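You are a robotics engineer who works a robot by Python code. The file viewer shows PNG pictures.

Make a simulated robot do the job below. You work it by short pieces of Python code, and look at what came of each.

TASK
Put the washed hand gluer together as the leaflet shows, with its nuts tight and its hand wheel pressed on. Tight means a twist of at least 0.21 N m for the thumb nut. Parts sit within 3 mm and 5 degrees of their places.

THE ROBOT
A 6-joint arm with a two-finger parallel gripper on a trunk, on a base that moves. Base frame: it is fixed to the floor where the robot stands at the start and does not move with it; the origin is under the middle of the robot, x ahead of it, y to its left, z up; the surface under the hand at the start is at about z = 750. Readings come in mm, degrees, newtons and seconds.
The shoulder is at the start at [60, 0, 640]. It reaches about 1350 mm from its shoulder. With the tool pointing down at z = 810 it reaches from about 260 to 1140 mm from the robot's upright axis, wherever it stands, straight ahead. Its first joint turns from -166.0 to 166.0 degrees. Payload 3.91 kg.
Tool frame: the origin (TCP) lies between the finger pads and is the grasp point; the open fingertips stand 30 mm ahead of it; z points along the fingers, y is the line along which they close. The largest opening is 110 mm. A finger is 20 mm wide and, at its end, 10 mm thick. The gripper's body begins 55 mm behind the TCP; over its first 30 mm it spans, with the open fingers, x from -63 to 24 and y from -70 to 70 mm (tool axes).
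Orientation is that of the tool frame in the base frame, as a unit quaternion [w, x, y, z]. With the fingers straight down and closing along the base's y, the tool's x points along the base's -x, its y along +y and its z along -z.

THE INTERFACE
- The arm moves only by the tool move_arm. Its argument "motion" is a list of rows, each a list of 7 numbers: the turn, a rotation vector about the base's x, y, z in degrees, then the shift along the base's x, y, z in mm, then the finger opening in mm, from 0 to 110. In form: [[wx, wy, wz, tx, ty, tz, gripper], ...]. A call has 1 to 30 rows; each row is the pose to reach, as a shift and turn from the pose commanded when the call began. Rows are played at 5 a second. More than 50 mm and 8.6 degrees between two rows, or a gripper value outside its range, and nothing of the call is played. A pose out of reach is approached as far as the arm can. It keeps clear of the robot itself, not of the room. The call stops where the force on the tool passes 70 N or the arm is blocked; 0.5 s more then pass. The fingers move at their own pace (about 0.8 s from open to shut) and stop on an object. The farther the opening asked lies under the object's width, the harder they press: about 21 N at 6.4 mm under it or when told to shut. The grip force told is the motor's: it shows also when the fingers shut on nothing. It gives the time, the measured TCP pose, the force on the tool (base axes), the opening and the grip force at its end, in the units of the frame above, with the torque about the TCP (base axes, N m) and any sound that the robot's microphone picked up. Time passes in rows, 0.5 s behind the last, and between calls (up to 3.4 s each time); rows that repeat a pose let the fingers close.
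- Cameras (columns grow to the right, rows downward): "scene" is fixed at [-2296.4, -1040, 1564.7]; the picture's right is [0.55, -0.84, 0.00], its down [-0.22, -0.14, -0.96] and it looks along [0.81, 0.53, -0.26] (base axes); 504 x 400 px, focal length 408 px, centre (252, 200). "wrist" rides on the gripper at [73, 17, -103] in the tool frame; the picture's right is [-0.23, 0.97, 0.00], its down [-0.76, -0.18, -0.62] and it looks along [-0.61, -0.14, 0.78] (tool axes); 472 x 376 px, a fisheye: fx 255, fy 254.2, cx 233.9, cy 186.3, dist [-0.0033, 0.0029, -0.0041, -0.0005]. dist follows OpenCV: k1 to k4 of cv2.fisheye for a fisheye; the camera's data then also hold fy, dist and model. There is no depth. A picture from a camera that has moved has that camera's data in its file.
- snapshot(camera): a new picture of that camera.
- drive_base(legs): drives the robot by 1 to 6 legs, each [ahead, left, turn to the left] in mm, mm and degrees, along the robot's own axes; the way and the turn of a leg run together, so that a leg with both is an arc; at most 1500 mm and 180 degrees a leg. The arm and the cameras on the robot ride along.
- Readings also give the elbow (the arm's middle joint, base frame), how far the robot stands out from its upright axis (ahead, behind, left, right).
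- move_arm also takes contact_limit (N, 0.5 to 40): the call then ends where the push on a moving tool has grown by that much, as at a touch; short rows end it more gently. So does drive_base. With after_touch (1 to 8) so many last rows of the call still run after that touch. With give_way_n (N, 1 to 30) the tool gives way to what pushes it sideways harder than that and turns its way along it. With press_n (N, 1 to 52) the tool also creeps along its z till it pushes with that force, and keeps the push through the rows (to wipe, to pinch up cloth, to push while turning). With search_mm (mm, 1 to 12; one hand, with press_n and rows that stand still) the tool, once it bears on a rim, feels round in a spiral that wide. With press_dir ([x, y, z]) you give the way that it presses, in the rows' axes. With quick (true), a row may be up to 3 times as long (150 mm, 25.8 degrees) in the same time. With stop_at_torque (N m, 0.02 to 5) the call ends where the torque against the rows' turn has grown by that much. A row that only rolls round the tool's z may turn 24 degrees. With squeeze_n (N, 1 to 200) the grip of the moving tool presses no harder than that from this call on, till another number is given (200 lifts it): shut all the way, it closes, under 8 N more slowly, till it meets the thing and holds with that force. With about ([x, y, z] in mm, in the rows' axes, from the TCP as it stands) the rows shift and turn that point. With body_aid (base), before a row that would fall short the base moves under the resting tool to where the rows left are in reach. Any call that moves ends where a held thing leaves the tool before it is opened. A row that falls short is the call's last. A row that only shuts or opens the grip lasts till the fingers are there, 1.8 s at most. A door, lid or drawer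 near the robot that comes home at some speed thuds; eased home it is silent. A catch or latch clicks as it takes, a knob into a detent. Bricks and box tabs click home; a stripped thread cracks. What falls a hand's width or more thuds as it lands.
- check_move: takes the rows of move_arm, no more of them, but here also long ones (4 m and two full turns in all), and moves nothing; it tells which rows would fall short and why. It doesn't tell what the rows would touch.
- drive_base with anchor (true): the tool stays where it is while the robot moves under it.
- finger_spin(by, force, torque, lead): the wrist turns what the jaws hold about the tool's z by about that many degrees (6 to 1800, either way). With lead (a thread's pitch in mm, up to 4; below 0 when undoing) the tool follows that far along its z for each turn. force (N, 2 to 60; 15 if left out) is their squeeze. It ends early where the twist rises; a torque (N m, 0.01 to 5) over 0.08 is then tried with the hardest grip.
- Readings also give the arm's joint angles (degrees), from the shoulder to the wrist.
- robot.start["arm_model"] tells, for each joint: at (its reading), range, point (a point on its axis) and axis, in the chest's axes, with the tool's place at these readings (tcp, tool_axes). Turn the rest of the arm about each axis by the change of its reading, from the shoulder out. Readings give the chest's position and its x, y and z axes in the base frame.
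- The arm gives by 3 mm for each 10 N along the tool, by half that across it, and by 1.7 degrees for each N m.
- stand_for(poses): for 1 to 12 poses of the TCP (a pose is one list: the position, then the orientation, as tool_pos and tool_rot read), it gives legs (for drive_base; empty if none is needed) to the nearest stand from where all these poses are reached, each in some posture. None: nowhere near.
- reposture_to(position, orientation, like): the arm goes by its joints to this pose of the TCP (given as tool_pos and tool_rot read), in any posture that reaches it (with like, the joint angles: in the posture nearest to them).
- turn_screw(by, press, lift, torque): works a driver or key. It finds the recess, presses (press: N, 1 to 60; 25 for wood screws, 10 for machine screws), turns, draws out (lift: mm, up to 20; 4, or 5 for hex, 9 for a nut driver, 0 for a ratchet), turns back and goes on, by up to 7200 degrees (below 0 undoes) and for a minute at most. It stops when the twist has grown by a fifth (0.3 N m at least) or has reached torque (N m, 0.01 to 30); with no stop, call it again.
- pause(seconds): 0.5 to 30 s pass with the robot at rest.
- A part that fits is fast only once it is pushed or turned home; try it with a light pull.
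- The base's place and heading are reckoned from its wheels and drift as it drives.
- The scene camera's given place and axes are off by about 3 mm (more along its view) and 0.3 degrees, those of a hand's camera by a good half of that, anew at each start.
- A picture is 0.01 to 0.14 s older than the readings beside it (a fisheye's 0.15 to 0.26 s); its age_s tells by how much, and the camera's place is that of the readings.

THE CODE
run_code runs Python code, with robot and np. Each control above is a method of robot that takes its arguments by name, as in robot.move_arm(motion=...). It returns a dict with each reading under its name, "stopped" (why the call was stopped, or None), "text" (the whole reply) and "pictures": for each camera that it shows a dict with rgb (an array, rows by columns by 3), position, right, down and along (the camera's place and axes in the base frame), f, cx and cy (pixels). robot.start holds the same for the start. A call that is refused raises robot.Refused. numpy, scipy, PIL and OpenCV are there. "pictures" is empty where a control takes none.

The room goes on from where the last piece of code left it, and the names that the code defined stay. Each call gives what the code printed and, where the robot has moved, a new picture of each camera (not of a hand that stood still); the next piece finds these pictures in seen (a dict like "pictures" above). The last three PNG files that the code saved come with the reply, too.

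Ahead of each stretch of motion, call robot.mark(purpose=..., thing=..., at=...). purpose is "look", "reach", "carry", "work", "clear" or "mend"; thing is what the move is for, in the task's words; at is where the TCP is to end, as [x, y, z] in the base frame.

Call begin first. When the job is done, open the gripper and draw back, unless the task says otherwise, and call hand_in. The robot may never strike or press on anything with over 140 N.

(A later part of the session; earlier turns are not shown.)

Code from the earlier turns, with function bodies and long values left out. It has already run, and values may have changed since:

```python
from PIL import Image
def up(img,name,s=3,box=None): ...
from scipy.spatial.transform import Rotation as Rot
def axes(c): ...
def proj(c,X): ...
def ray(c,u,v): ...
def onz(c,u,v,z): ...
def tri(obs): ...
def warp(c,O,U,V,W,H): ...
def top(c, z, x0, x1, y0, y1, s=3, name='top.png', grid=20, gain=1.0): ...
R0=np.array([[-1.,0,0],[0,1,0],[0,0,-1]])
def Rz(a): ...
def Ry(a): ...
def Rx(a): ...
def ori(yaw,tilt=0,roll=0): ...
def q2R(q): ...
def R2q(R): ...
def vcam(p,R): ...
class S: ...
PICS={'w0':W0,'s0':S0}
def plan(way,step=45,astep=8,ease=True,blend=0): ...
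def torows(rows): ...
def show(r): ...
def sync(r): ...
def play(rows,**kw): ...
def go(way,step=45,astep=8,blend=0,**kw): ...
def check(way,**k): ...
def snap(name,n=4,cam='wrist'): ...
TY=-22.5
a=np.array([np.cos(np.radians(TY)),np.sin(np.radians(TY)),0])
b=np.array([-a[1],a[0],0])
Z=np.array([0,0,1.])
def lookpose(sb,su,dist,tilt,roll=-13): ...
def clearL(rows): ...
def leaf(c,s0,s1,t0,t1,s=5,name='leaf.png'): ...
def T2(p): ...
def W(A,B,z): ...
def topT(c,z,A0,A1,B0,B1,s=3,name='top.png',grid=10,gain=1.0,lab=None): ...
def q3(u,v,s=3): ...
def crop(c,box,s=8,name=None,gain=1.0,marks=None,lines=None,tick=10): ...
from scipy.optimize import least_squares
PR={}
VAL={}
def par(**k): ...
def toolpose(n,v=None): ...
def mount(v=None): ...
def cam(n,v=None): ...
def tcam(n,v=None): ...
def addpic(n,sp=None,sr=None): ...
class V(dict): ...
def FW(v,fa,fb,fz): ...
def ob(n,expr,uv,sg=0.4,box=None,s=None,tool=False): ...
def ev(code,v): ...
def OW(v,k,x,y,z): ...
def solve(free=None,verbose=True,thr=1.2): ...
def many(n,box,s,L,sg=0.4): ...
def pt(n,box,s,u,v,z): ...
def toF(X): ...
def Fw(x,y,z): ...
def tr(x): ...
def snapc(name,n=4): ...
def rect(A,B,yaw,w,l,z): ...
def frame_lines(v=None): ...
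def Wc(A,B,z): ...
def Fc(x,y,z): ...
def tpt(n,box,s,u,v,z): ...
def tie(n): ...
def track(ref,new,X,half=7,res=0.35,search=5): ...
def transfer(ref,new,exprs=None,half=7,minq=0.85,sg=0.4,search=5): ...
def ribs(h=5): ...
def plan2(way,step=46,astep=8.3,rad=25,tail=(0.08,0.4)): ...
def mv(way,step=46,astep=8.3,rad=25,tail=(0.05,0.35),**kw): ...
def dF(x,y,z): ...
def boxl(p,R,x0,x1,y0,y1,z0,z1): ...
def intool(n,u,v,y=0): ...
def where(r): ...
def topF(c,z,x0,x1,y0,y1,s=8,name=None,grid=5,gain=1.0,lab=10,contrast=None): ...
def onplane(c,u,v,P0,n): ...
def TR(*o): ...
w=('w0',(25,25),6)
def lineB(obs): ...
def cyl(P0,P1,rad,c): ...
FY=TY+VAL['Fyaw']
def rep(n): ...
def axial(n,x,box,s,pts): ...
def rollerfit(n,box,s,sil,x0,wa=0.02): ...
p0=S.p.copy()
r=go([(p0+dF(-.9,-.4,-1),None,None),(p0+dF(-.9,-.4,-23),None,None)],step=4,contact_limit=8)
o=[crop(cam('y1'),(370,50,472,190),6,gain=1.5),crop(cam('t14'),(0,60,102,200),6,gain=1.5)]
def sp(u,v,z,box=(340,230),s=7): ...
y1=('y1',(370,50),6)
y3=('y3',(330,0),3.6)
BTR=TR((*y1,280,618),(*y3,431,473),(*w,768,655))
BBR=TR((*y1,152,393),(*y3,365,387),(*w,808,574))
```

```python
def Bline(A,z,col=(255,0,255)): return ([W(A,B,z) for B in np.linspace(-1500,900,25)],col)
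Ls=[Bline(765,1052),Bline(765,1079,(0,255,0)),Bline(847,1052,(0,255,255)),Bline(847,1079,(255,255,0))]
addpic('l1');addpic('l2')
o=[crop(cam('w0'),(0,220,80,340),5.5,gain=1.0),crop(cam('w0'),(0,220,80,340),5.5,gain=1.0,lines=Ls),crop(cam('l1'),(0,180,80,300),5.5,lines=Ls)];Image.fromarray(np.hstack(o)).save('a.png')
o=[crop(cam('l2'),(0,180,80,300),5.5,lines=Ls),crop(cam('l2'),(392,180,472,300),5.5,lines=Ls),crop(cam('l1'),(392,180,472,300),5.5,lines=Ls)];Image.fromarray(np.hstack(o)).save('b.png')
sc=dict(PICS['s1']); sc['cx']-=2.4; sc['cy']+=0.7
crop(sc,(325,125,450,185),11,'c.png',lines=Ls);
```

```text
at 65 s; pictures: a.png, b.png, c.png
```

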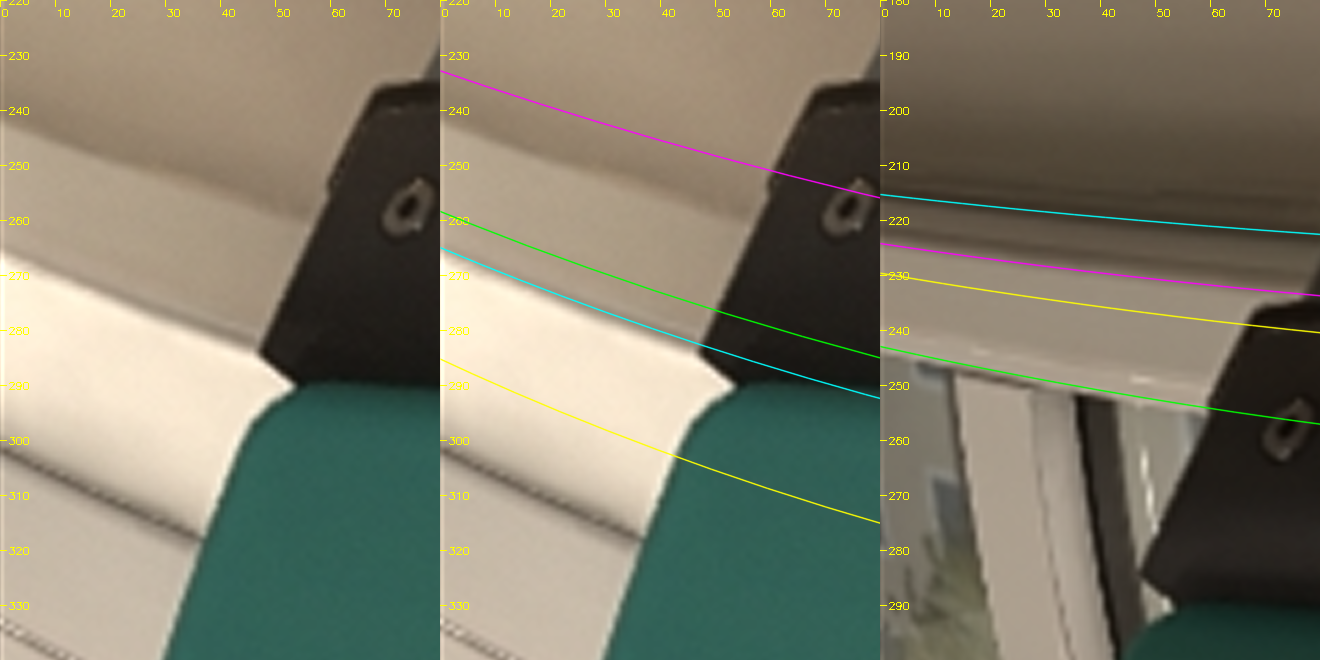

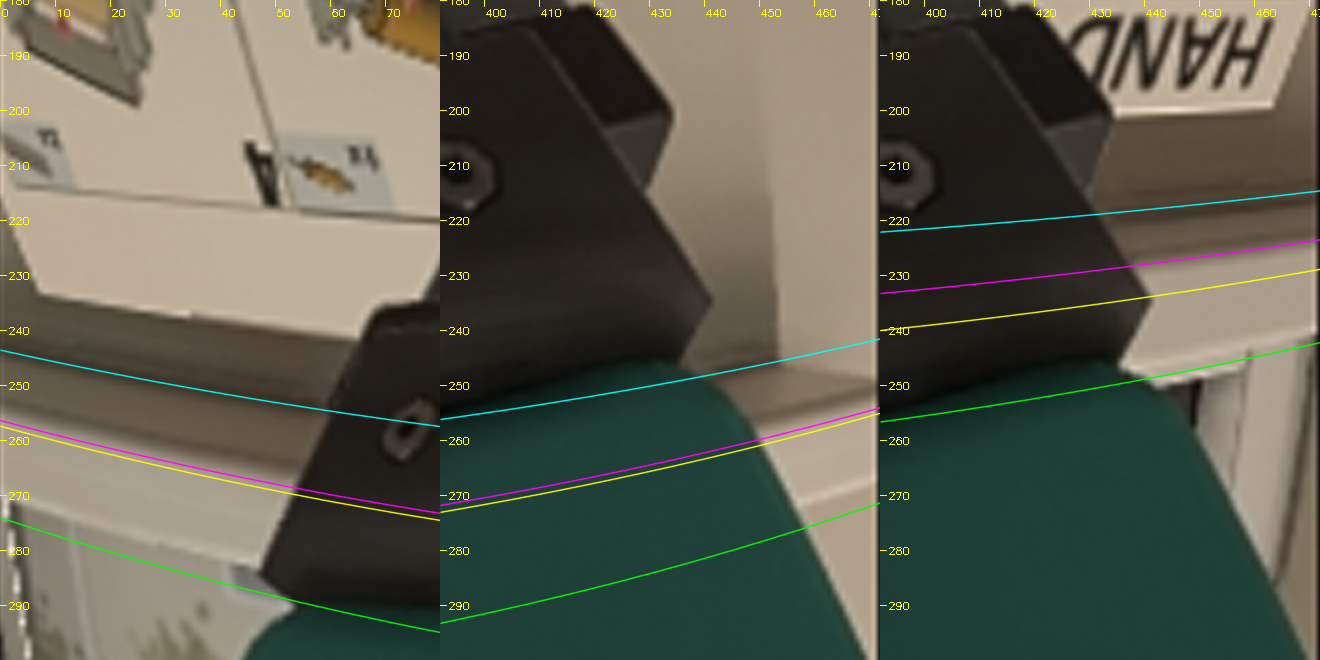

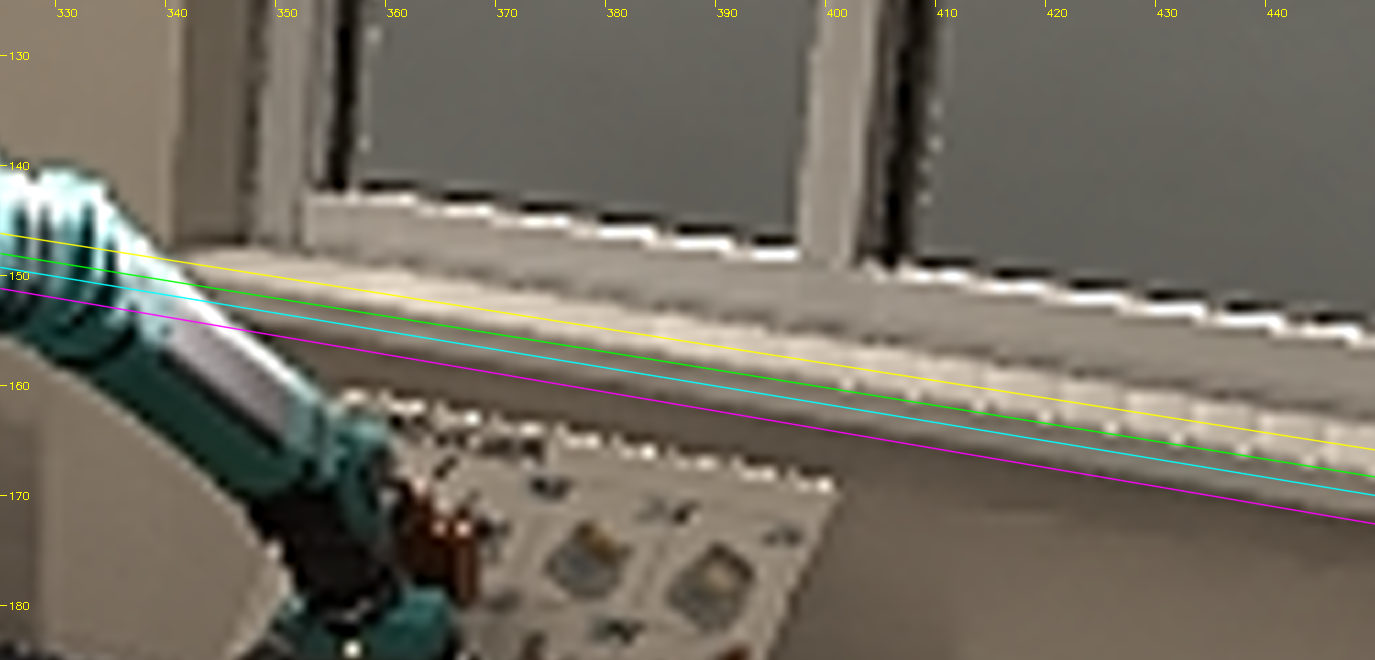

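```python
lo=lineB([(cam('w0'),25,251),(cam('l1'),33,227.5),(cam('l2'),25,262)]); hi=lineB([(cam('w0'),25,275.5),(cam('l1'),33,250.5),(cam('l2'),25,278)])
print(lo,hi,[T2(onz(cam(n),u,v,lo[1])) for n,u,v in[('l1',33,219.5),('l2',25,252),('l1',455,217.5)]])
print('reveal corner',[T2(onz(sc,341,147.5,hi[1]))], 'sill/frame',T2(onz(cam('w0'),20,311,hi[1])))
crop(cam('l2'),(350,0,472,260),4,'a.png')
crop(PICS['s2'],(320,130,400,180),12,'b.png',gain=1.3);
```

```text
[ 779.6 1054.5] [ 777.4 1081.2] [array([ 854.7, -313.8, 1054.5]), array([ 833.5, -123.6, 1054.5]), array([ 852.1,  411.3, 1054.5])]
reveal corner [array([ 887.9,  607.6, 1081.2])] sill/frame [ 927.7 -439.7 1081.2]
at 65 s; pictures: a.png, b.png
```

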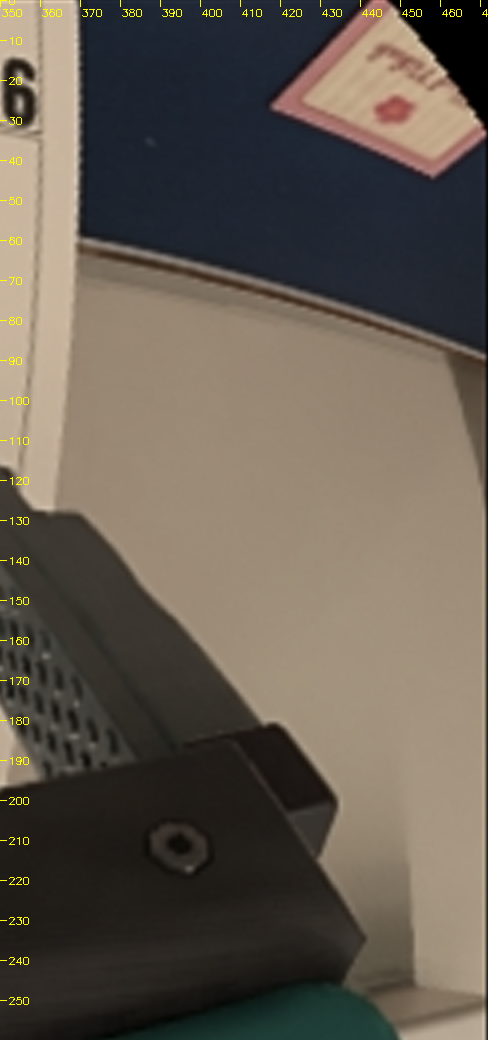

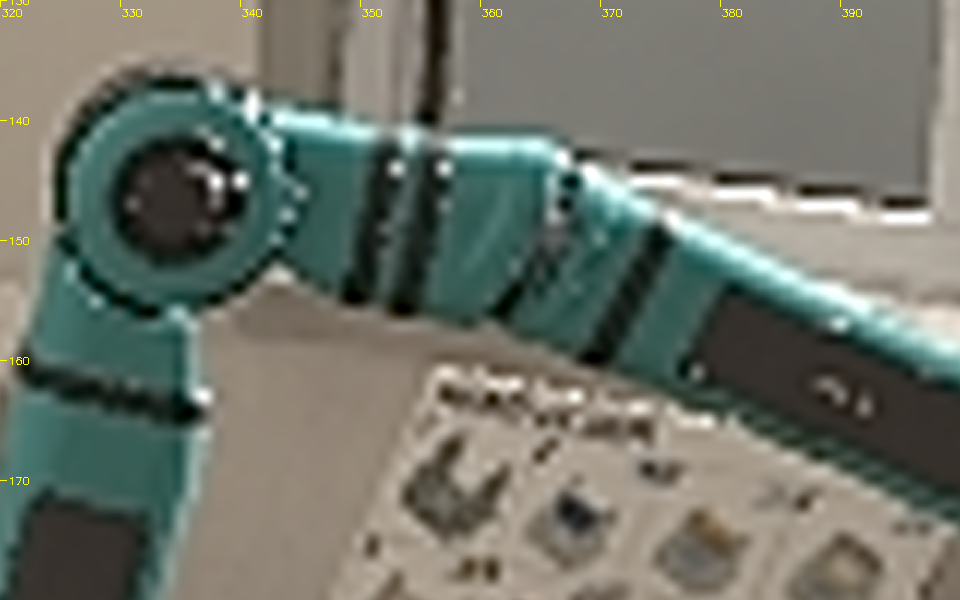

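```python
print('rail corners',[onz(tcam('l1'),u,v,-55) for u,v in[(67,237),(408,186)]])
def boxpts(x0,x1,y0,y1,z0,z1,d=6):
    g=np.array(np.meshgrid(*[np.linspace(l,h,max(2,int(abs(h-l)/d)+1)) for l,h in[(x0,x1),(y0,y1),(z0,z1)]])).reshape(3,-1).T
    m=np.zeros(len(g),bool)
    for i,(l,h) in enumerate([(x0,x1),(y0,y1),(z0,z1)]): m|=np.isclose(g[:,i],l)|np.isclose(g[:,i],h)
    return g[m]
cu=boxpts(-30,30,-30,30,-68,0)@Ry(20).T+[-84,0,-39.5]
GP={'body':(np.r_[boxpts(-24,24,-70,70,-100,-55,4),boxpts(-63,-24,-35,35,-100,-55)],0),'copper':(cu,0),'cam':(np.array([[80,16,-111.],[60,16,-125],[40,16,-130]]),17),'flange':(np.array([[0,0,-125.],[0,0,-155]]),40),'wrist':(np.array([[0,0,-205.]]),62)}
def fingers(g): return np.concatenate([np.r_[boxpts(-10,10,s*g/2,s*(g/2+10),0,30,3),boxpts(-10,10,s*g/2,s*(g/2+16),-55,0,5)] for s in(1,-1)])
ENV={}
def envF(n,x0,x1,y0,y1,z0,z1): ENV[n]=(np.array([VAL['FA']+x0,VAL['FB']+min(y0,y1),VAL['Fz']+z0]),np.array([VAL['FA']+x1,VAL['FB']+max(y0,y1),VAL['Fz']+z1]))
def envT(n,x0,x1,y0,y1,z0,z1): ENV[n]=(np.array([x0,y0,z0]),np.array([x1,y1,z1]))
for s,k in((1,'L'),(-1,'R')):
    envF('low'+k,-78.5,-30,s*70.6,s*82,0,67.7);envF('high'+k,-30.7,44.5,s*70.6,s*82,0,101.4);envF('stud'+k,10.7,16.8,s*73,s*79,100,122);envF('pin'+k,-18.4,-12.4,s*73,s*79,100,109.7);envF('pinF'+k,-60.4,-54.4,s*73,s*79,60,76)
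envF('base',-83,47,-90,90,-9,0)
envT('table',400,825,-560,330,700,750.5);envT('wall',847,950,-2000,2000,0,1060);envT('sill',778,950,-2000,2000,1054,1081)
for i in range(10): envT('leaflet%d'%i,617+i*12,815-i*6,-88,335,750+i*27,777+i*27)
envT('leaflet2',617,815,-1000,-578,750,1020)
envT('red',636,808,-370,-342,750,787);envT('wheel',635,695,-210,-150,750,780)
def clear(rows,skip=(),n=5,extra=None):
    M=np.array([a,b,Z]); best={}
    for i,(p,R,g) in enumerate(rows):
        parts=dict(GP); parts['fingers']=(fingers(g),0)
        if extra is not None: parts['held']=(extra,0)
        for pn,(Q,rr) in parts.items():
            X=(p+Q@R.T)@M.T
            for en,(l,h) in ENV.items():
                if (pn,en) in skip or en in skip: continue
                q=np.maximum(l-X,X-h); d=(np.linalg.norm(np.maximum(q,0),axis=1)+np.minimum(q.max(1),0)).min()-rr
                if (pn,en) not in best or d<best[pn,en][0]: best[pn,en]=(d,i)
    print('clearances',[(k[0],k[1],round(float(v[0]),1),v[1]) for k,v in sorted(best.items(),key=lambda t:t[1][0])[:n]],'of',len(rows))
def bladepose(s,dz,phi,th=45,yaw=3.5,A0=771.5,B0=-202,ztop=803):
    R=Rz(TY+yaw)@Ry(-phi)@Rz(90)@Ry(-th)@R0
    tip=W(A0-0.087*s,B0+s,ztop+dz); return tip-R@[0,0,30],R
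for phi in(0,3,5):
    clear([(*bladepose(25,-17,phi),20)])
clear([(*bladepose(25,12,14),20)]); clear([(*bladepose(25,2,6),3)])
Rb=ori(FY+90,45); clear([(Fw(25.4,25,75)-Rb@[0,0,30],Rb,3)])
```

```text
rail corners [array([ 24. , -55.1, -55. ]), array([ 21.7,  56. , -55. ])]
clearances [('body', 'wall', 1.2, 0), ('wrist', 'wall', 5.5, 0), ('cam', 'red', 25.9, 0), ('fingers', 'table', 28.4, 0), ('flange', 'wall', 29.7, 0)] of 1
clearances [('body', 'wall', 5.2, 0), ('wrist', 'wall', 14.2, 0), ('cam', 'red', 25.0, 0), ('fingers', 'table', 27.4, 0), ('flange', 'wall', 36.5, 0)] of 1
clearances [('body', 'wall', 7.1, 0), ('wrist', 'wall', 20.0, 0), ('cam', 'red', 24.3, 0), ('fingers', 'table', 26.7, 0), ('flange', 'wall', 40.5, 0)] of 1
clearances [('body', 'wall', 15.6, 0), ('wrist', 'sill', 24.8, 0), ('wrist', 'wall', 45.7, 0), ('cam', 'red', 49.4, 0), ('copper', 'leaflet7', 51.6, 0)] of 1
clearances [('body', 'wall', 8.0, 0), ('wrist', 'wall', 22.9, 0), ('wrist', 'sill', 23.2, 0), ('flange', 'wall', 42.4, 0), ('cam', 'red', 42.7, 0)] of 1
clearances [('body', 'studR', 12.1, 0), ('body', 'pinR', 20.8, 0), ('flange', 'studR', 23.4, 0), ('body', 'highR', 24.9, 0), ('fingers', 'studR', 31.4, 0)] of 1
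at 65 s; pictures: none, as the robot has not moved
```

```python
robot.mark(purpose='clear',thing='yellow glue roller',at=Fw(0,7,165).tolist())
go([(None,None,56)])
mv([(Fw(0,7,165),ori(FY-85,12),50)],tail=(0.3,))
snapc('y8'); PR['y8_z']=(0,5.)
crop(cam('y8'),(60,0,400,235),4,'a.png',gain=1.2)
pb,Rb=bladepose(25,14,14)
way=[(W(545,-235,945),ori(TY+10,15),35),(W(650,-235,895),Rz(TY)@Ry(-14)@Rz(80)@Ry(-38)@R0,24),(pb+W(-35,-8,18),Rb,22),(pb,Rb,22)]
rows=plan2(way); clear(rows); print(len(rows)); print(robot.check_move(motion=torows(rows[:30]))['text'])
```

```text
t 65.4 pos [ 416.6 -349.8  830.6] yaw -112.9 z [-0.12, -0.281, -0.952] F [-0.4, -0.3, 0.2] T [-0.01, 0.0, -0.04] gap 55.6 gf 0.0 stopped None
   | mean force: [-0.73, 0.17, -0.66]
   | joints allow a turn about the tool's z of: [80.0, -250.0]
t 66.6 pos [ 419.4 -351.2  926.8] yaw -107.8 z [-0.063, -0.191, -0.98] F [0.0, -0.4, 1.6] T [0.03, -0.01, -0.04] gap 51.0 gf 0.0 stopped None
   | joints allow a turn about the tool's z of: [100.0, -240.0]
y8 cmd [ 521.4 -164.9  925.5] read [ 521.9 -164.1  927.4] drot [0.32, 0.0, -0.24]
clearances [('body', 'wall', 15.6, 25), ('wrist', 'sill', 23.1, 25), ('fingers', 'studR', 26.0, 7), ('body', 'studR', 37.9, 19), ('fingers', 'pinR', 38.6, 6)] of 26
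26
would fall short: row 24, 25, 26 (row 24: the arm would meet the robot's body; short by 8.0 mm and 68.0 degrees; another posture of the arm reaches the last pose; with body_aid the robot looks for a place from which the rows are in reach)
at 67 s; pictures: scene, wrist, a.png
```

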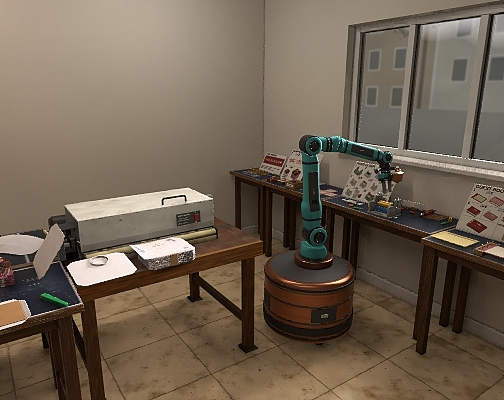

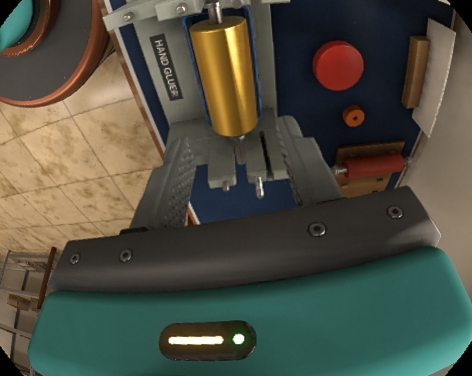

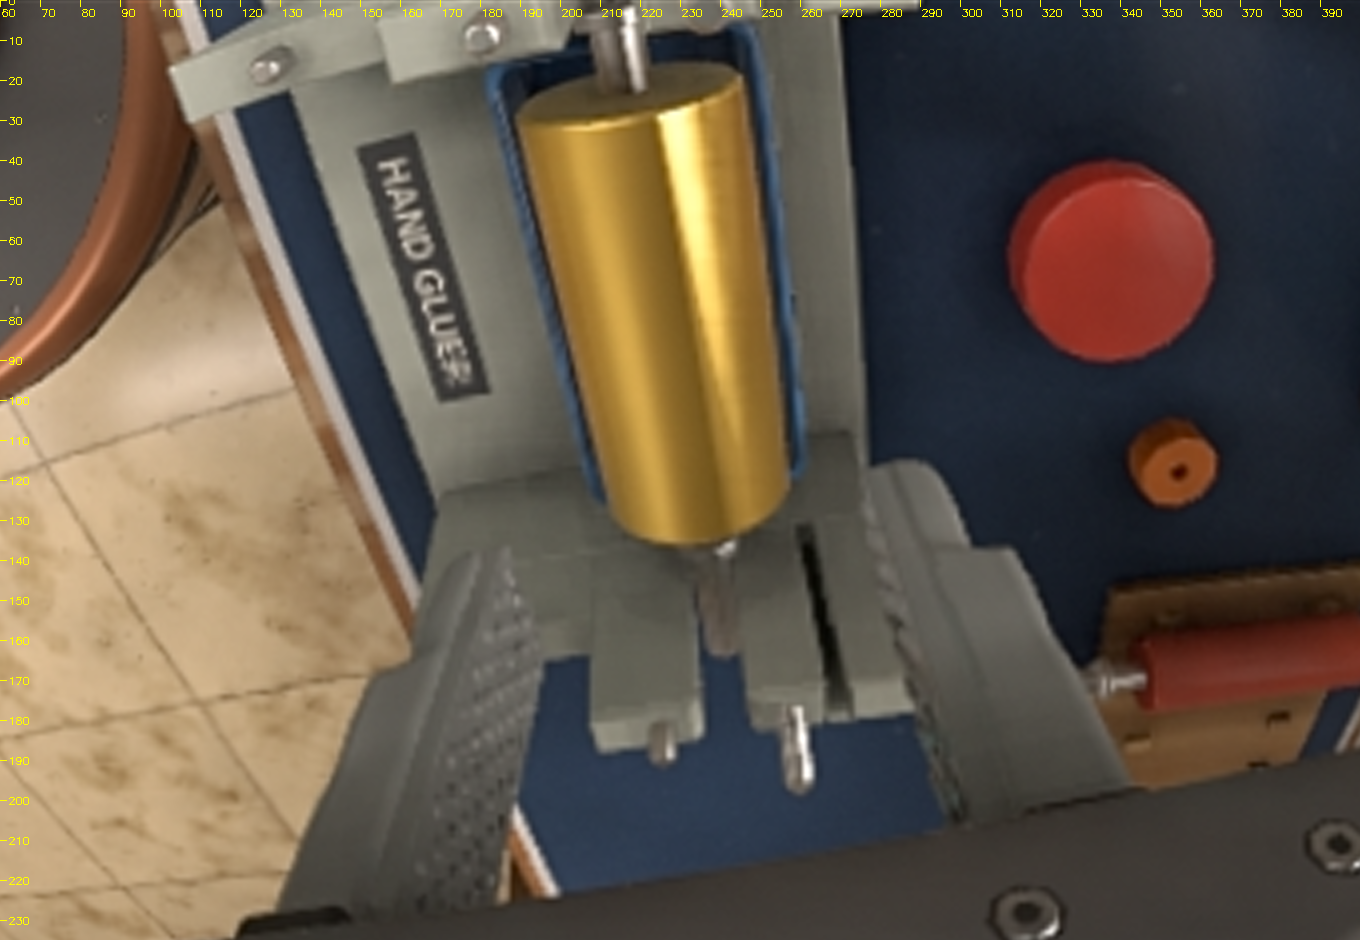

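```python
AM=robot.start['arm_model']; JI=[0,1,3,4,5,6]
def fk(q,r=None):
    r=r or S.last; Rm=np.eye(3); t=np.zeros(3); pts=[]
    for k,j in enumerate(JI):
        ax=np.array(AM['axis'][j]); ax/=np.linalg.norm(ax); P0=np.array(AM['point'][j]); pts.append(Rm@P0+t)
        Rj=Rot.from_rotvec(ax*np.radians(q[k]-AM['at'][j])).as_matrix(); t=t+Rm@(P0-Rj@P0); Rm=Rm@Rj
    C=np.array(r['chest axes']).T; c0=np.array(r['chest position'])
    return c0+C@(Rm@np.array(AM['tcp'])+t),C@Rm@np.array(AM['tool_axes']).T,[c0+C@x for x in pts]
def ik(p,R,q0):
    def f(q):
        pp,RR,_=fk(q); return np.r_[pp-p,Rot.from_matrix(RR@R.T).as_rotvec()*300]
    return least_squares(f,q0).x
def joints(rows,every=3):
    q=np.array(S.last['joint angles'])[JI]
    for i,(p,R,g) in enumerate(rows):
        q=ik(p,R,q)
        if i%every==0 or i==len(rows)-1: print(i+1,q)
    return q
print(S.last['joint angles'],fk(np.array(S.last['joint angles'])[JI])[0],S.last['tool_pos'])
q=joints(rows,2); print(ik(*bladepose(25,-17,4),q)); Rb=ori(FY+90,45); print(ik(Fw(25.4,25,75)-Rb@[0,0,30],Rb,q))
```

```text
[40.1, -9.9, 0.0, 115.5, -11.4, 70.2, 71.3] [ 416.8 -349.7  929. ] [419.4, -351.2, 926.8]
1 [ 40.9  -9.8 115.7 -11.1  68.   62.3]
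3 [ 43.  -10.2 115.7  -8.7  64.8  43.6]
5 [ 45.4 -10.3 115.5  -4.9  62.4  23.9]
7 [ 48.   -9.9 114.8  -0.2  61.3   3.4]
9 [ 50.6  -9.1 113.8   4.8  61.7 -17.1]
11 [ 53.   -7.8 112.3   9.3  63.6 -37.2]
13 [ 54.9  -6.1 111.6  16.3  63.6 -57.1]
15 [ 56.5  -3.6 111.2  25.4  64.  -77.3]
17 [ 57.6  -0.4 110.   33.1  66.9 -96.5]
19 [  58.2    3.5  107.9   38.8   71.8 -114.1]
21 [  58.2    7.9  105.1   42.1   77.8 -130. ]
23 [  53.9   16.4   98.4   43.2   84.4 -139.1]
25 [  51.    21.7   93.9   43.9   84.9 -140.1]
26 [  50.8   22.    93.7   43.9   84.8 -140.1]
[  49.7   25.1   91.8   39.3   88.1 -132.8]
[  56.9    4.8  114.3   35.7   90.3 -133.7]
at 67 s; pictures: none, as the robot has not moved
```

```python
def chk(way,**k):
    rows=plan2(way,**k); t=robot.check_move(motion=torows(rows[:30]))['text']; return len(rows),t[:170]
for th in(45,40,35):
  for phi in(14,10,7,4):
    for dz in (14,):
        pb,Rb=bladepose(25,dz,phi,th)
        way=[(W(545,-235,945),ori(TY+10,15),35),(W(650,-235,895),Rz(TY)@Ry(-phi)@Rz(80)@Ry(-th+7)@R0,24),(pb+W(-35,-8,18),Rb,22),(pb,Rb,22)]
        print(th,phi,dz,chk(way))
```

```text
45 14 14 (26, "would fall short: row 24, 25, 26 (row 24: the arm would meet the robot's body; short by 8.0 mm and 68.0 degrees; another posture of the arm reaches the last pose; with bo")
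45 10 14 (26, "would fall short: row 24, 25, 26 (row 24: the arm would meet the robot's body; short by 9.0 mm and 75.0 degrees; another posture of the arm reaches the last pose; with bo")
45 7 14 (26, "would fall short: row 24, 25, 26 (row 24: the arm would meet the robot's body; short by 10.0 mm and 79.0 degrees; another posture of the arm reaches the last pose; with b")
45 4 14 (25, 'every row is in reach')
40 14 14 (26, 'would fall short: row 24, 25, 26 (row 24: joint 6 at its end (1 is at the shoulder); short by 8.0 mm and 60.0 degrees; another posture of the arm reaches the last pose; w')
40 10 14 (25, 'would fall short: row 23, 24, 25 (row 23: joint 6 at its end (1 is at the shoulder); short by 9.0 mm and 63.0 degrees; another posture of the arm reaches the last pose; w')
40 7 14 (25, "would fall short: row 23, 24, 25 (row 23: the arm would meet the robot's body; short by 9.0 mm and 69.0 degrees; another posture of the arm reaches the last pose; with bo")
40 4 14 (25, 'every row is in reach')
35 14 14 (25, 'would fall short: row 23, 24, 25 (row 23: joint 6 at its end (1 is at the shoulder); short by 9.0 mm and 61.0 degrees; another posture of the arm reaches the last pose; w')
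35 10 14 (25, 'would fall short: row 23, 24, 25 (row 23: joint 6 at its end (1 is at the shoulder); short by 9.0 mm and 64.0 degrees; another posture of the arm reaches the last pose; w')
35 7 14 (25, 'would fall short: row 23, 24, 25 (row 23: joint 6 at its end (1 is at the shoulder); short by 9.0 mm and 66.0 degrees; another posture of the arm reaches the last pose; w')
35 4 14 (25, 'every row is in reach')
at 67 s; pictures: scene, wrist
```

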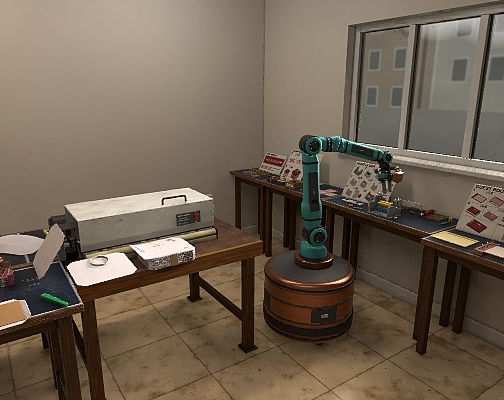

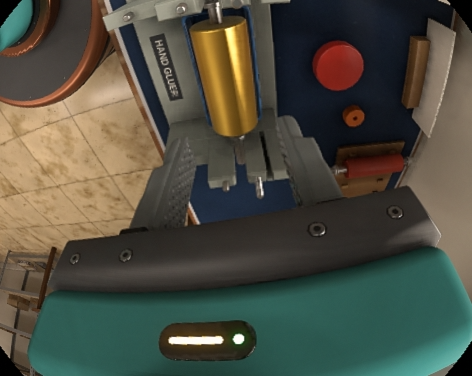

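```python
def torows(rows):
    out=[];prev=np.zeros(3)
    for p,R,g in rows:
        rv=np.degrees(Rot.from_matrix(R@S.R.T).as_rotvec()); n=np.linalg.norm(rv)
        if n>90:
            alt=rv*(1-360/n)
            if np.linalg.norm(alt-prev)<np.linalg.norm(rv-prev): rv=alt
        prev=rv; out.append([float(x) for x in np.r_[rv,p-S.p,g]])
    return out
pb,Rb=bladepose(25,14,12)
way=[(W(545,-235,945),ori(TY+10,15),35),(W(650,-235,895),Rz(TY)@Ry(-12)@Rz(80)@Ry(-38)@R0,24),(pb+W(-35,-8,18),Rb,22),(pb,Rb,22)]
rows=plan2(way,astep=7.8,tail=(0.03,0.25)); clear(rows); t=robot.check_move(motion=torows(rows[:30]))['text']; print(len(rows),t)
if t.startswith('every'):
    robot.mark(purpose='reach',thing='blade',at=bladepose(25,-17,4)[0].tolist())
    play(rows); snapc('b1'); snap('s9',8,'scene')
    def bladeL(A0=771.5,B0=-202,k=-0.087,z0=753,z1=803): return [[W(A0+k*s,B0+s,z) for s,z in[(-76.5,z0),(-76.5,z1),(76.5,z1),(76.5,z0),(-76.5,z0)]]]
    crop(cam('b1'),(60,0,400,235),4,'a.png',gain=1.2,lines=bladeL()); crop(PICS['s9'],(385,150,455,220),12,'b.png',gain=1.4)
```

```text
clearances [('body', 'wall', 13.6, 26), ('wrist', 'sill', 19.4, 25), ('fingers', 'studR', 25.7, 8), ('fingers', 'pinR', 38.7, 6), ('body', 'studR', 39.8, 20)] of 27
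27 every row is in reach
t 72.3 pos [ 631.5 -476.6  836.5] yaw 70.8 z [0.369, 0.615, -0.697] F [0.0, 0.6, 0.5] T [-0.05, 0.01, 0.0] gap 22.8 gf 0.1 stopped None
   | joints allow a turn about the tool's z of: [310.0, -30.0]
b1 cmd [ 766.2 -198.4  837.7] read [ 765.  -197.6  838.4] drot [-0.38, 0.24, -0.14]
at 72 s; pictures: scene, wrist, a.png, b.png
```

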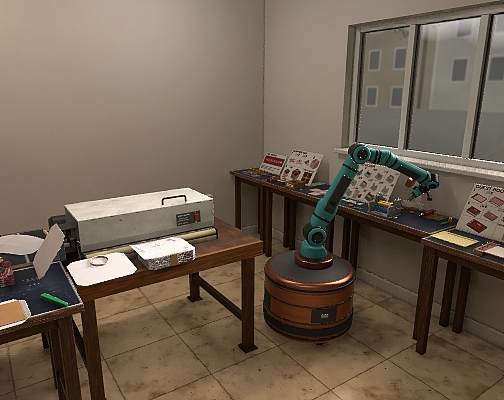

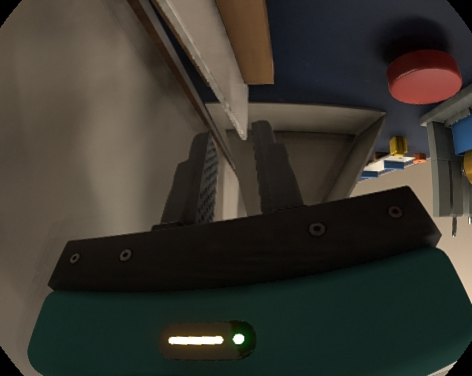

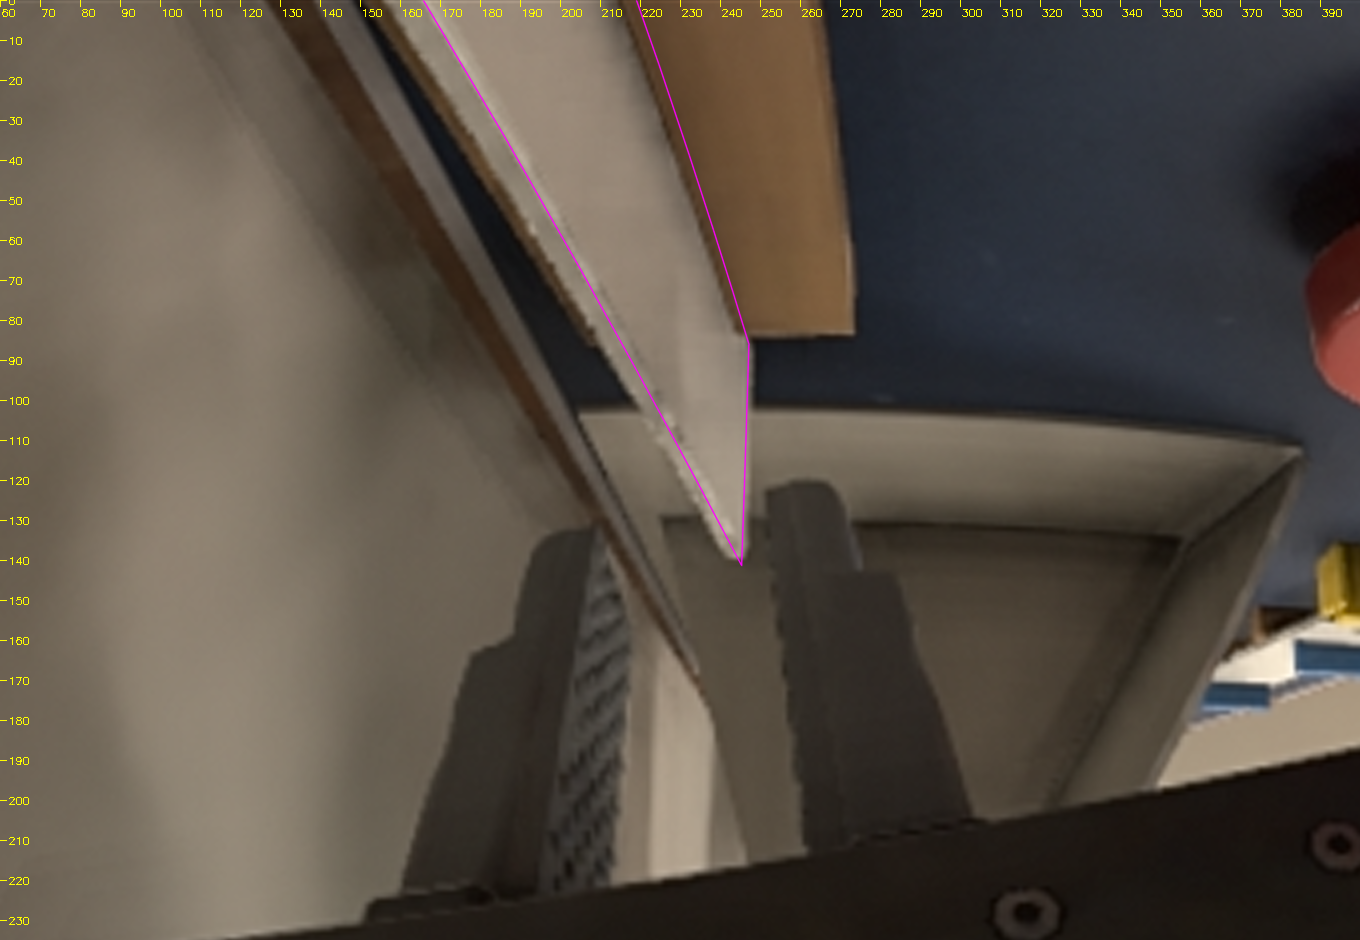

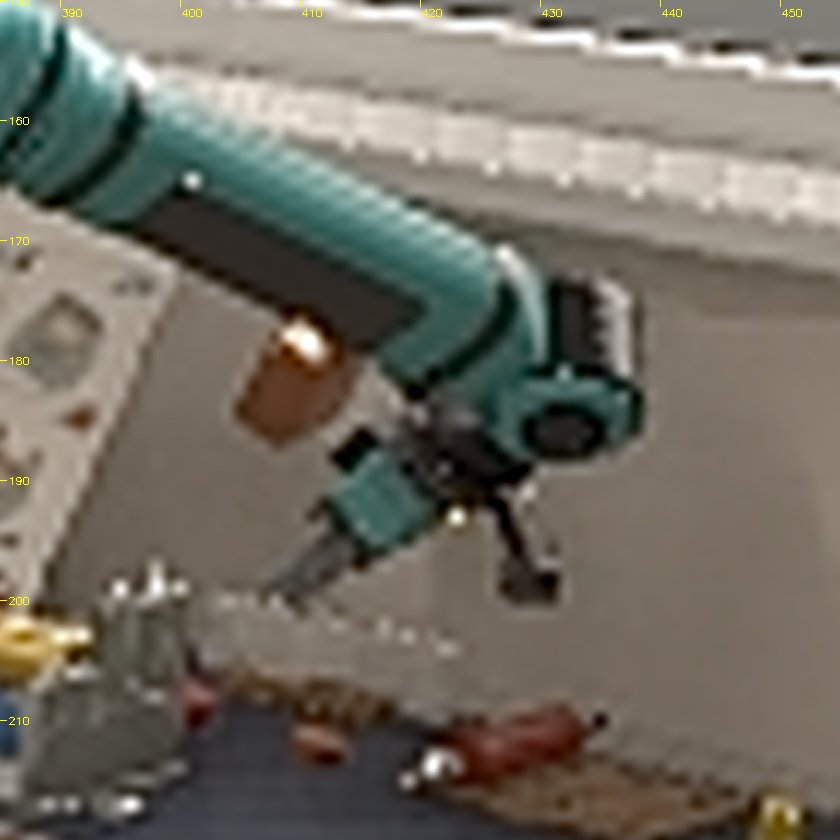

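```python
pg,Rg=bladepose(25,-17,2,yaw=4,A0=772.4)
pg=pg+W(0.6,0,0)
rows=plan([(pg,Rg,18)],step=5,astep=2); clear(rows)
r=play(rows,contact_limit=4)
if not r['stopped']:
    r=go([(None,None,0)]); where(r)
snapc('b2'); crop(cam('b2'),(60,0,400,235),4,'a.png',gain=1.3,lines=bladeL(772.4));
```

```text
clearances [('body', 'wall', 1.4, 6), ('wrist', 'wall', 8.4, 6), ('wrist', 'sill', 21.2, 0), ('cam', 'red', 25.3, 6), ('fingers', 'table', 27.8, 6)] of 7
t 74.5 pos [ 636.1 -478.3  807.7] yaw 71.3 z [0.245, 0.656, -0.714] F [0.1, -1.3, 0.3] T [0.01, 0.0, 0.03] gap 18.5 gf 0.0 stopped None
   | joints allow a turn about the tool's z of: [300.0, -40.0]
t 75.1 pos [ 636.3 -478.4  807.6] yaw 71.4 z [0.243, 0.66, -0.711] F [-0.2, 0.1, 2.1] T [0.01, 0.01, -0.01] gap 3.5 gf 21.4 stopped None
   | mean force: [-0.44, 0.13, 0.78]
   | joints allow a turn about the tool's z of: [300.0, -40.0]
F(table) [-0.2  0.   2.1] T [  5.4  13.1 -10. ] contact A,B if vertical [-6.2  2.6] tcp [249.7 -26.1  47.1]
b2 cmd [ 771.6 -198.2  807.2] read [ 770.8 -197.9  808.5] drot [-0.35, 0.43, -0.17]
at 75 s; pictures: scene, wrist, a.png
```

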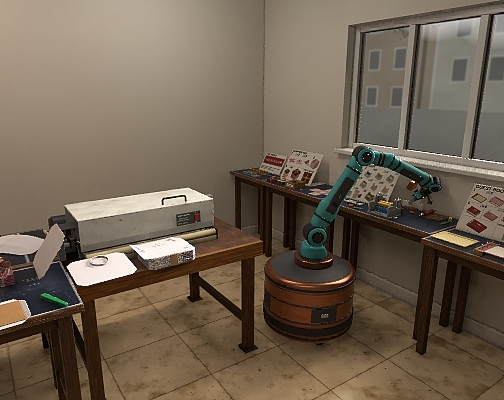

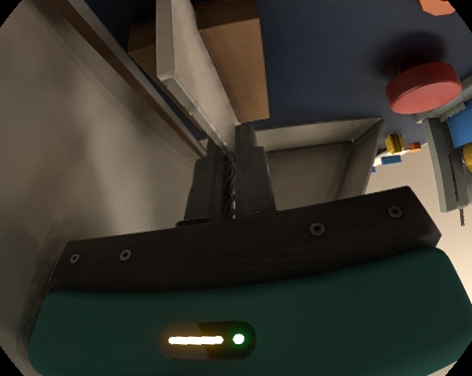

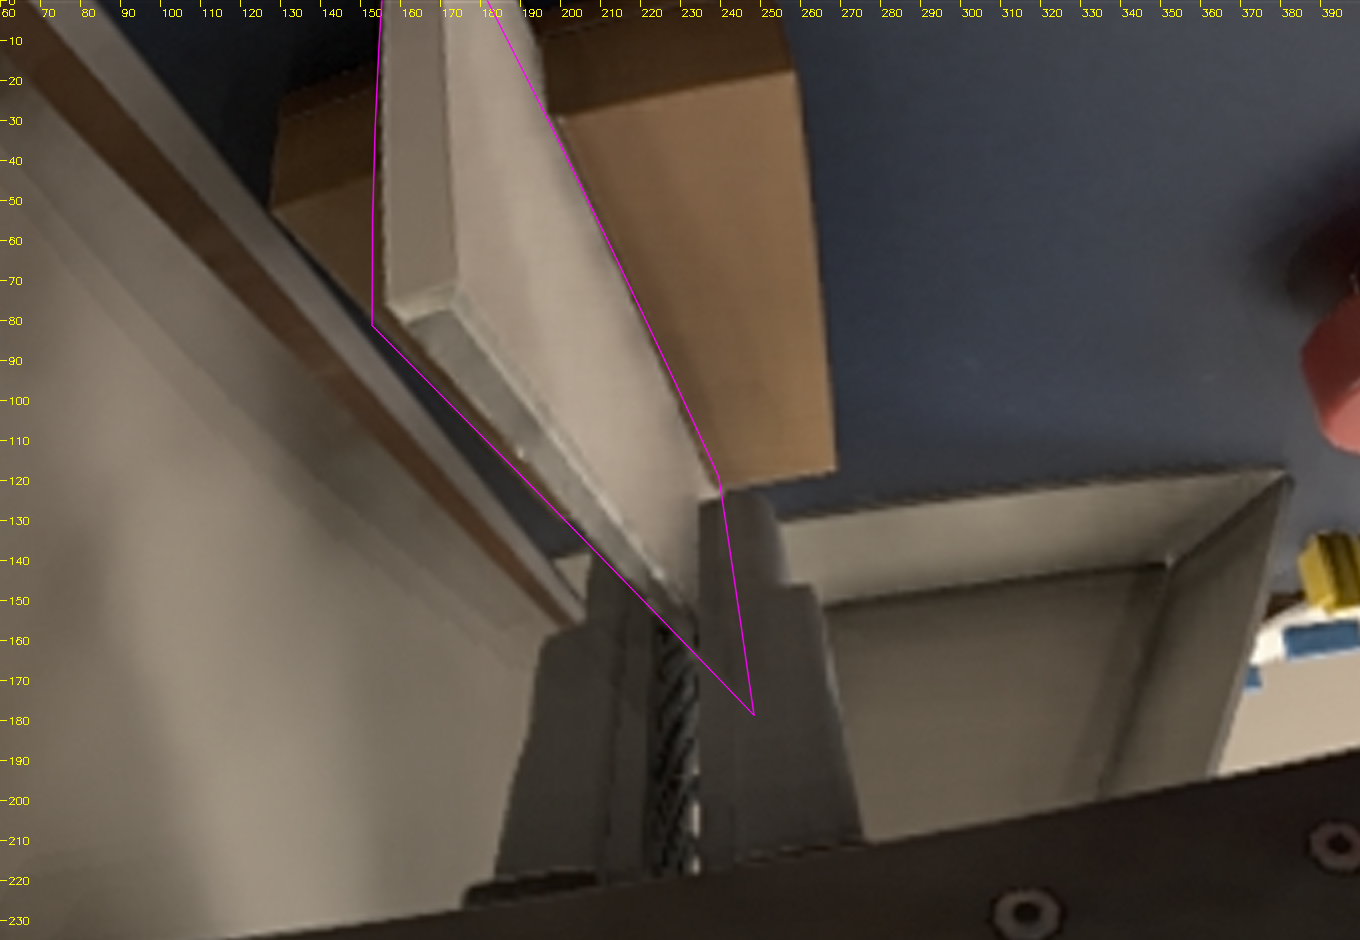

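```python
robot.mark(purpose='carry',thing='blade',at=Fw(25,4,96).tolist())
r=mv([(S.p+W(-0.6,0,21),None,None)],step=12,tail=(0.3,)); where(r)
FY=TY+VAL['Fyaw']; RB=ori(FY+90,45)
held=np.array([S.R.T@(W(772.4-.087*s,-202+s,z+21)-S.p) for s in np.linspace(-77,77,20) for z in(753,803)])
way=[(S.p+W(-45,0,12),None,None),(W(640,-185,895),RB,None),(W(580,-170,932),RB,None),(Fw(25.3,4,166),RB,None)]
rows=plan2(way,rad=15,tail=(0.03,0.25)); clear(rows,extra=held,n=7)
if r['finger_gap']>2 and abs(r['ft_force'][2]+2.4)<2.5:
    play(rows); r=robot.pause(seconds=0.5); S.last=r; show(r); snapc('b3')
    crop(cam('b3'),(60,0,400,235),4,'a.png',gain=1.3,lines=frame_lines())
```

```text
t 76.2 pos [ 636.2 -479.2  829.4] yaw 71.2 z [0.247, 0.659, -0.711] F [0.5, 0.0, -0.5] T [-0.03, 0.02, 0.01] gap 3.5 gf 20.9 stopped None
   | joints allow a turn about the tool's z of: [300.0, -40.0]
F(table) [ 0.5  0.2 -0.5] T [-35.4   7.   10. ] contact A,B if vertical None tcp [249.9 -26.8  68.9]
clearances [('held', 'studL', 6.6, 7), ('held', 'studR', 8.9, 7), ('held', 'highR', 10.3, 7), ('held', 'highL', 10.4, 7), ('wrist', 'sill', 19.1, 0), ('held', 'wheel', 24.4, 1), ('held', 'leaflet4', 27.4, 2)] of 8
t 78.3 pos [ 439.3 -365.1  928.8] yaw 67.1 z [0.269, 0.648, -0.712] F [0.0, -0.1, -0.1] T [0.01, -0.02, 0.0] gap 3.5 gf 21.4 stopped None
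   | joints allow a turn about the tool's z of: [300.0, -40.0]
t 78.8 pos [ 439.7 -365.1  928.4] yaw 67.1 z [0.269, 0.648, -0.712] F [0.2, 0.9, -0.4] T [-0.03, 0.01, 0.01] gap 3.5 gf 20.9 stopped None
   | mean force: [0.13, 0.36, -0.59]
b3 cmd [ 546.6 -167.9  926.5] read [ 547.5 -168.5  927.8] drot [-0.29, 0.37, -0.16]
at 79 s; pictures: scene, wrist, a.png
```

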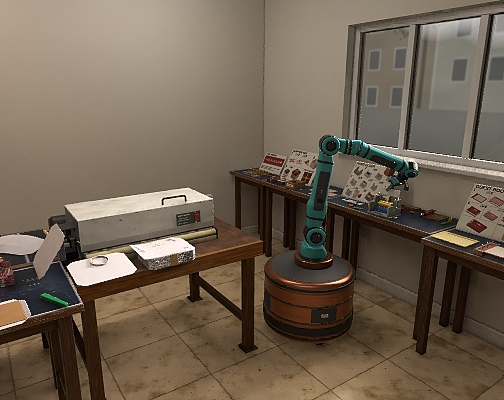

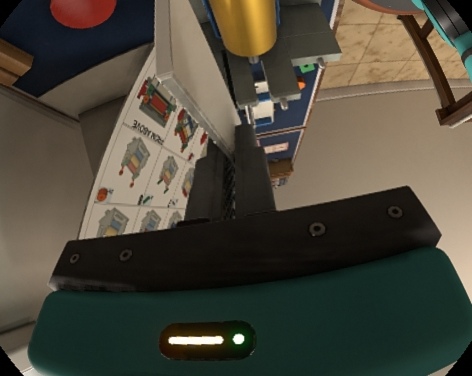

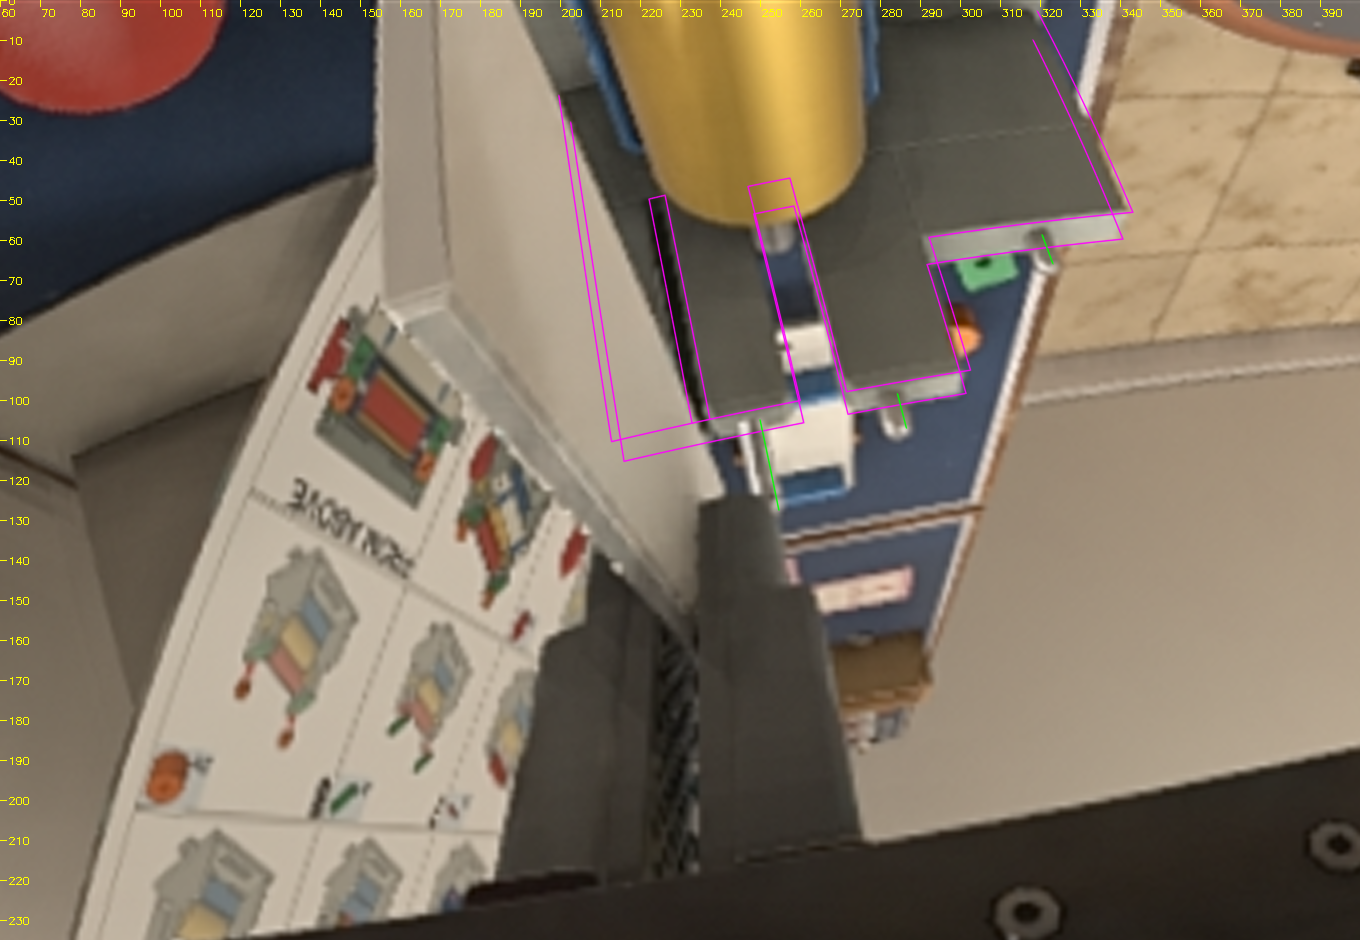

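```python
h2=VAL['Fz']+VAL['h2']
topF(cam('y4'),VAL['h2'],0,48,62,88,22,'a.png',grid=2,lab=4,gain=1.0)
o=[topF(cam(n),VAL['h2'],0,48,-88,-62,22,grid=2,lab=4) for n in('t6','t9')];Image.fromarray(np.hstack(o)).save('b.png')
crop(cam('b3'),(190,10,350,140),8.5,'c.png',gain=1.3);
```

```text
at 79 s; pictures: a.png, b.png, c.png
```

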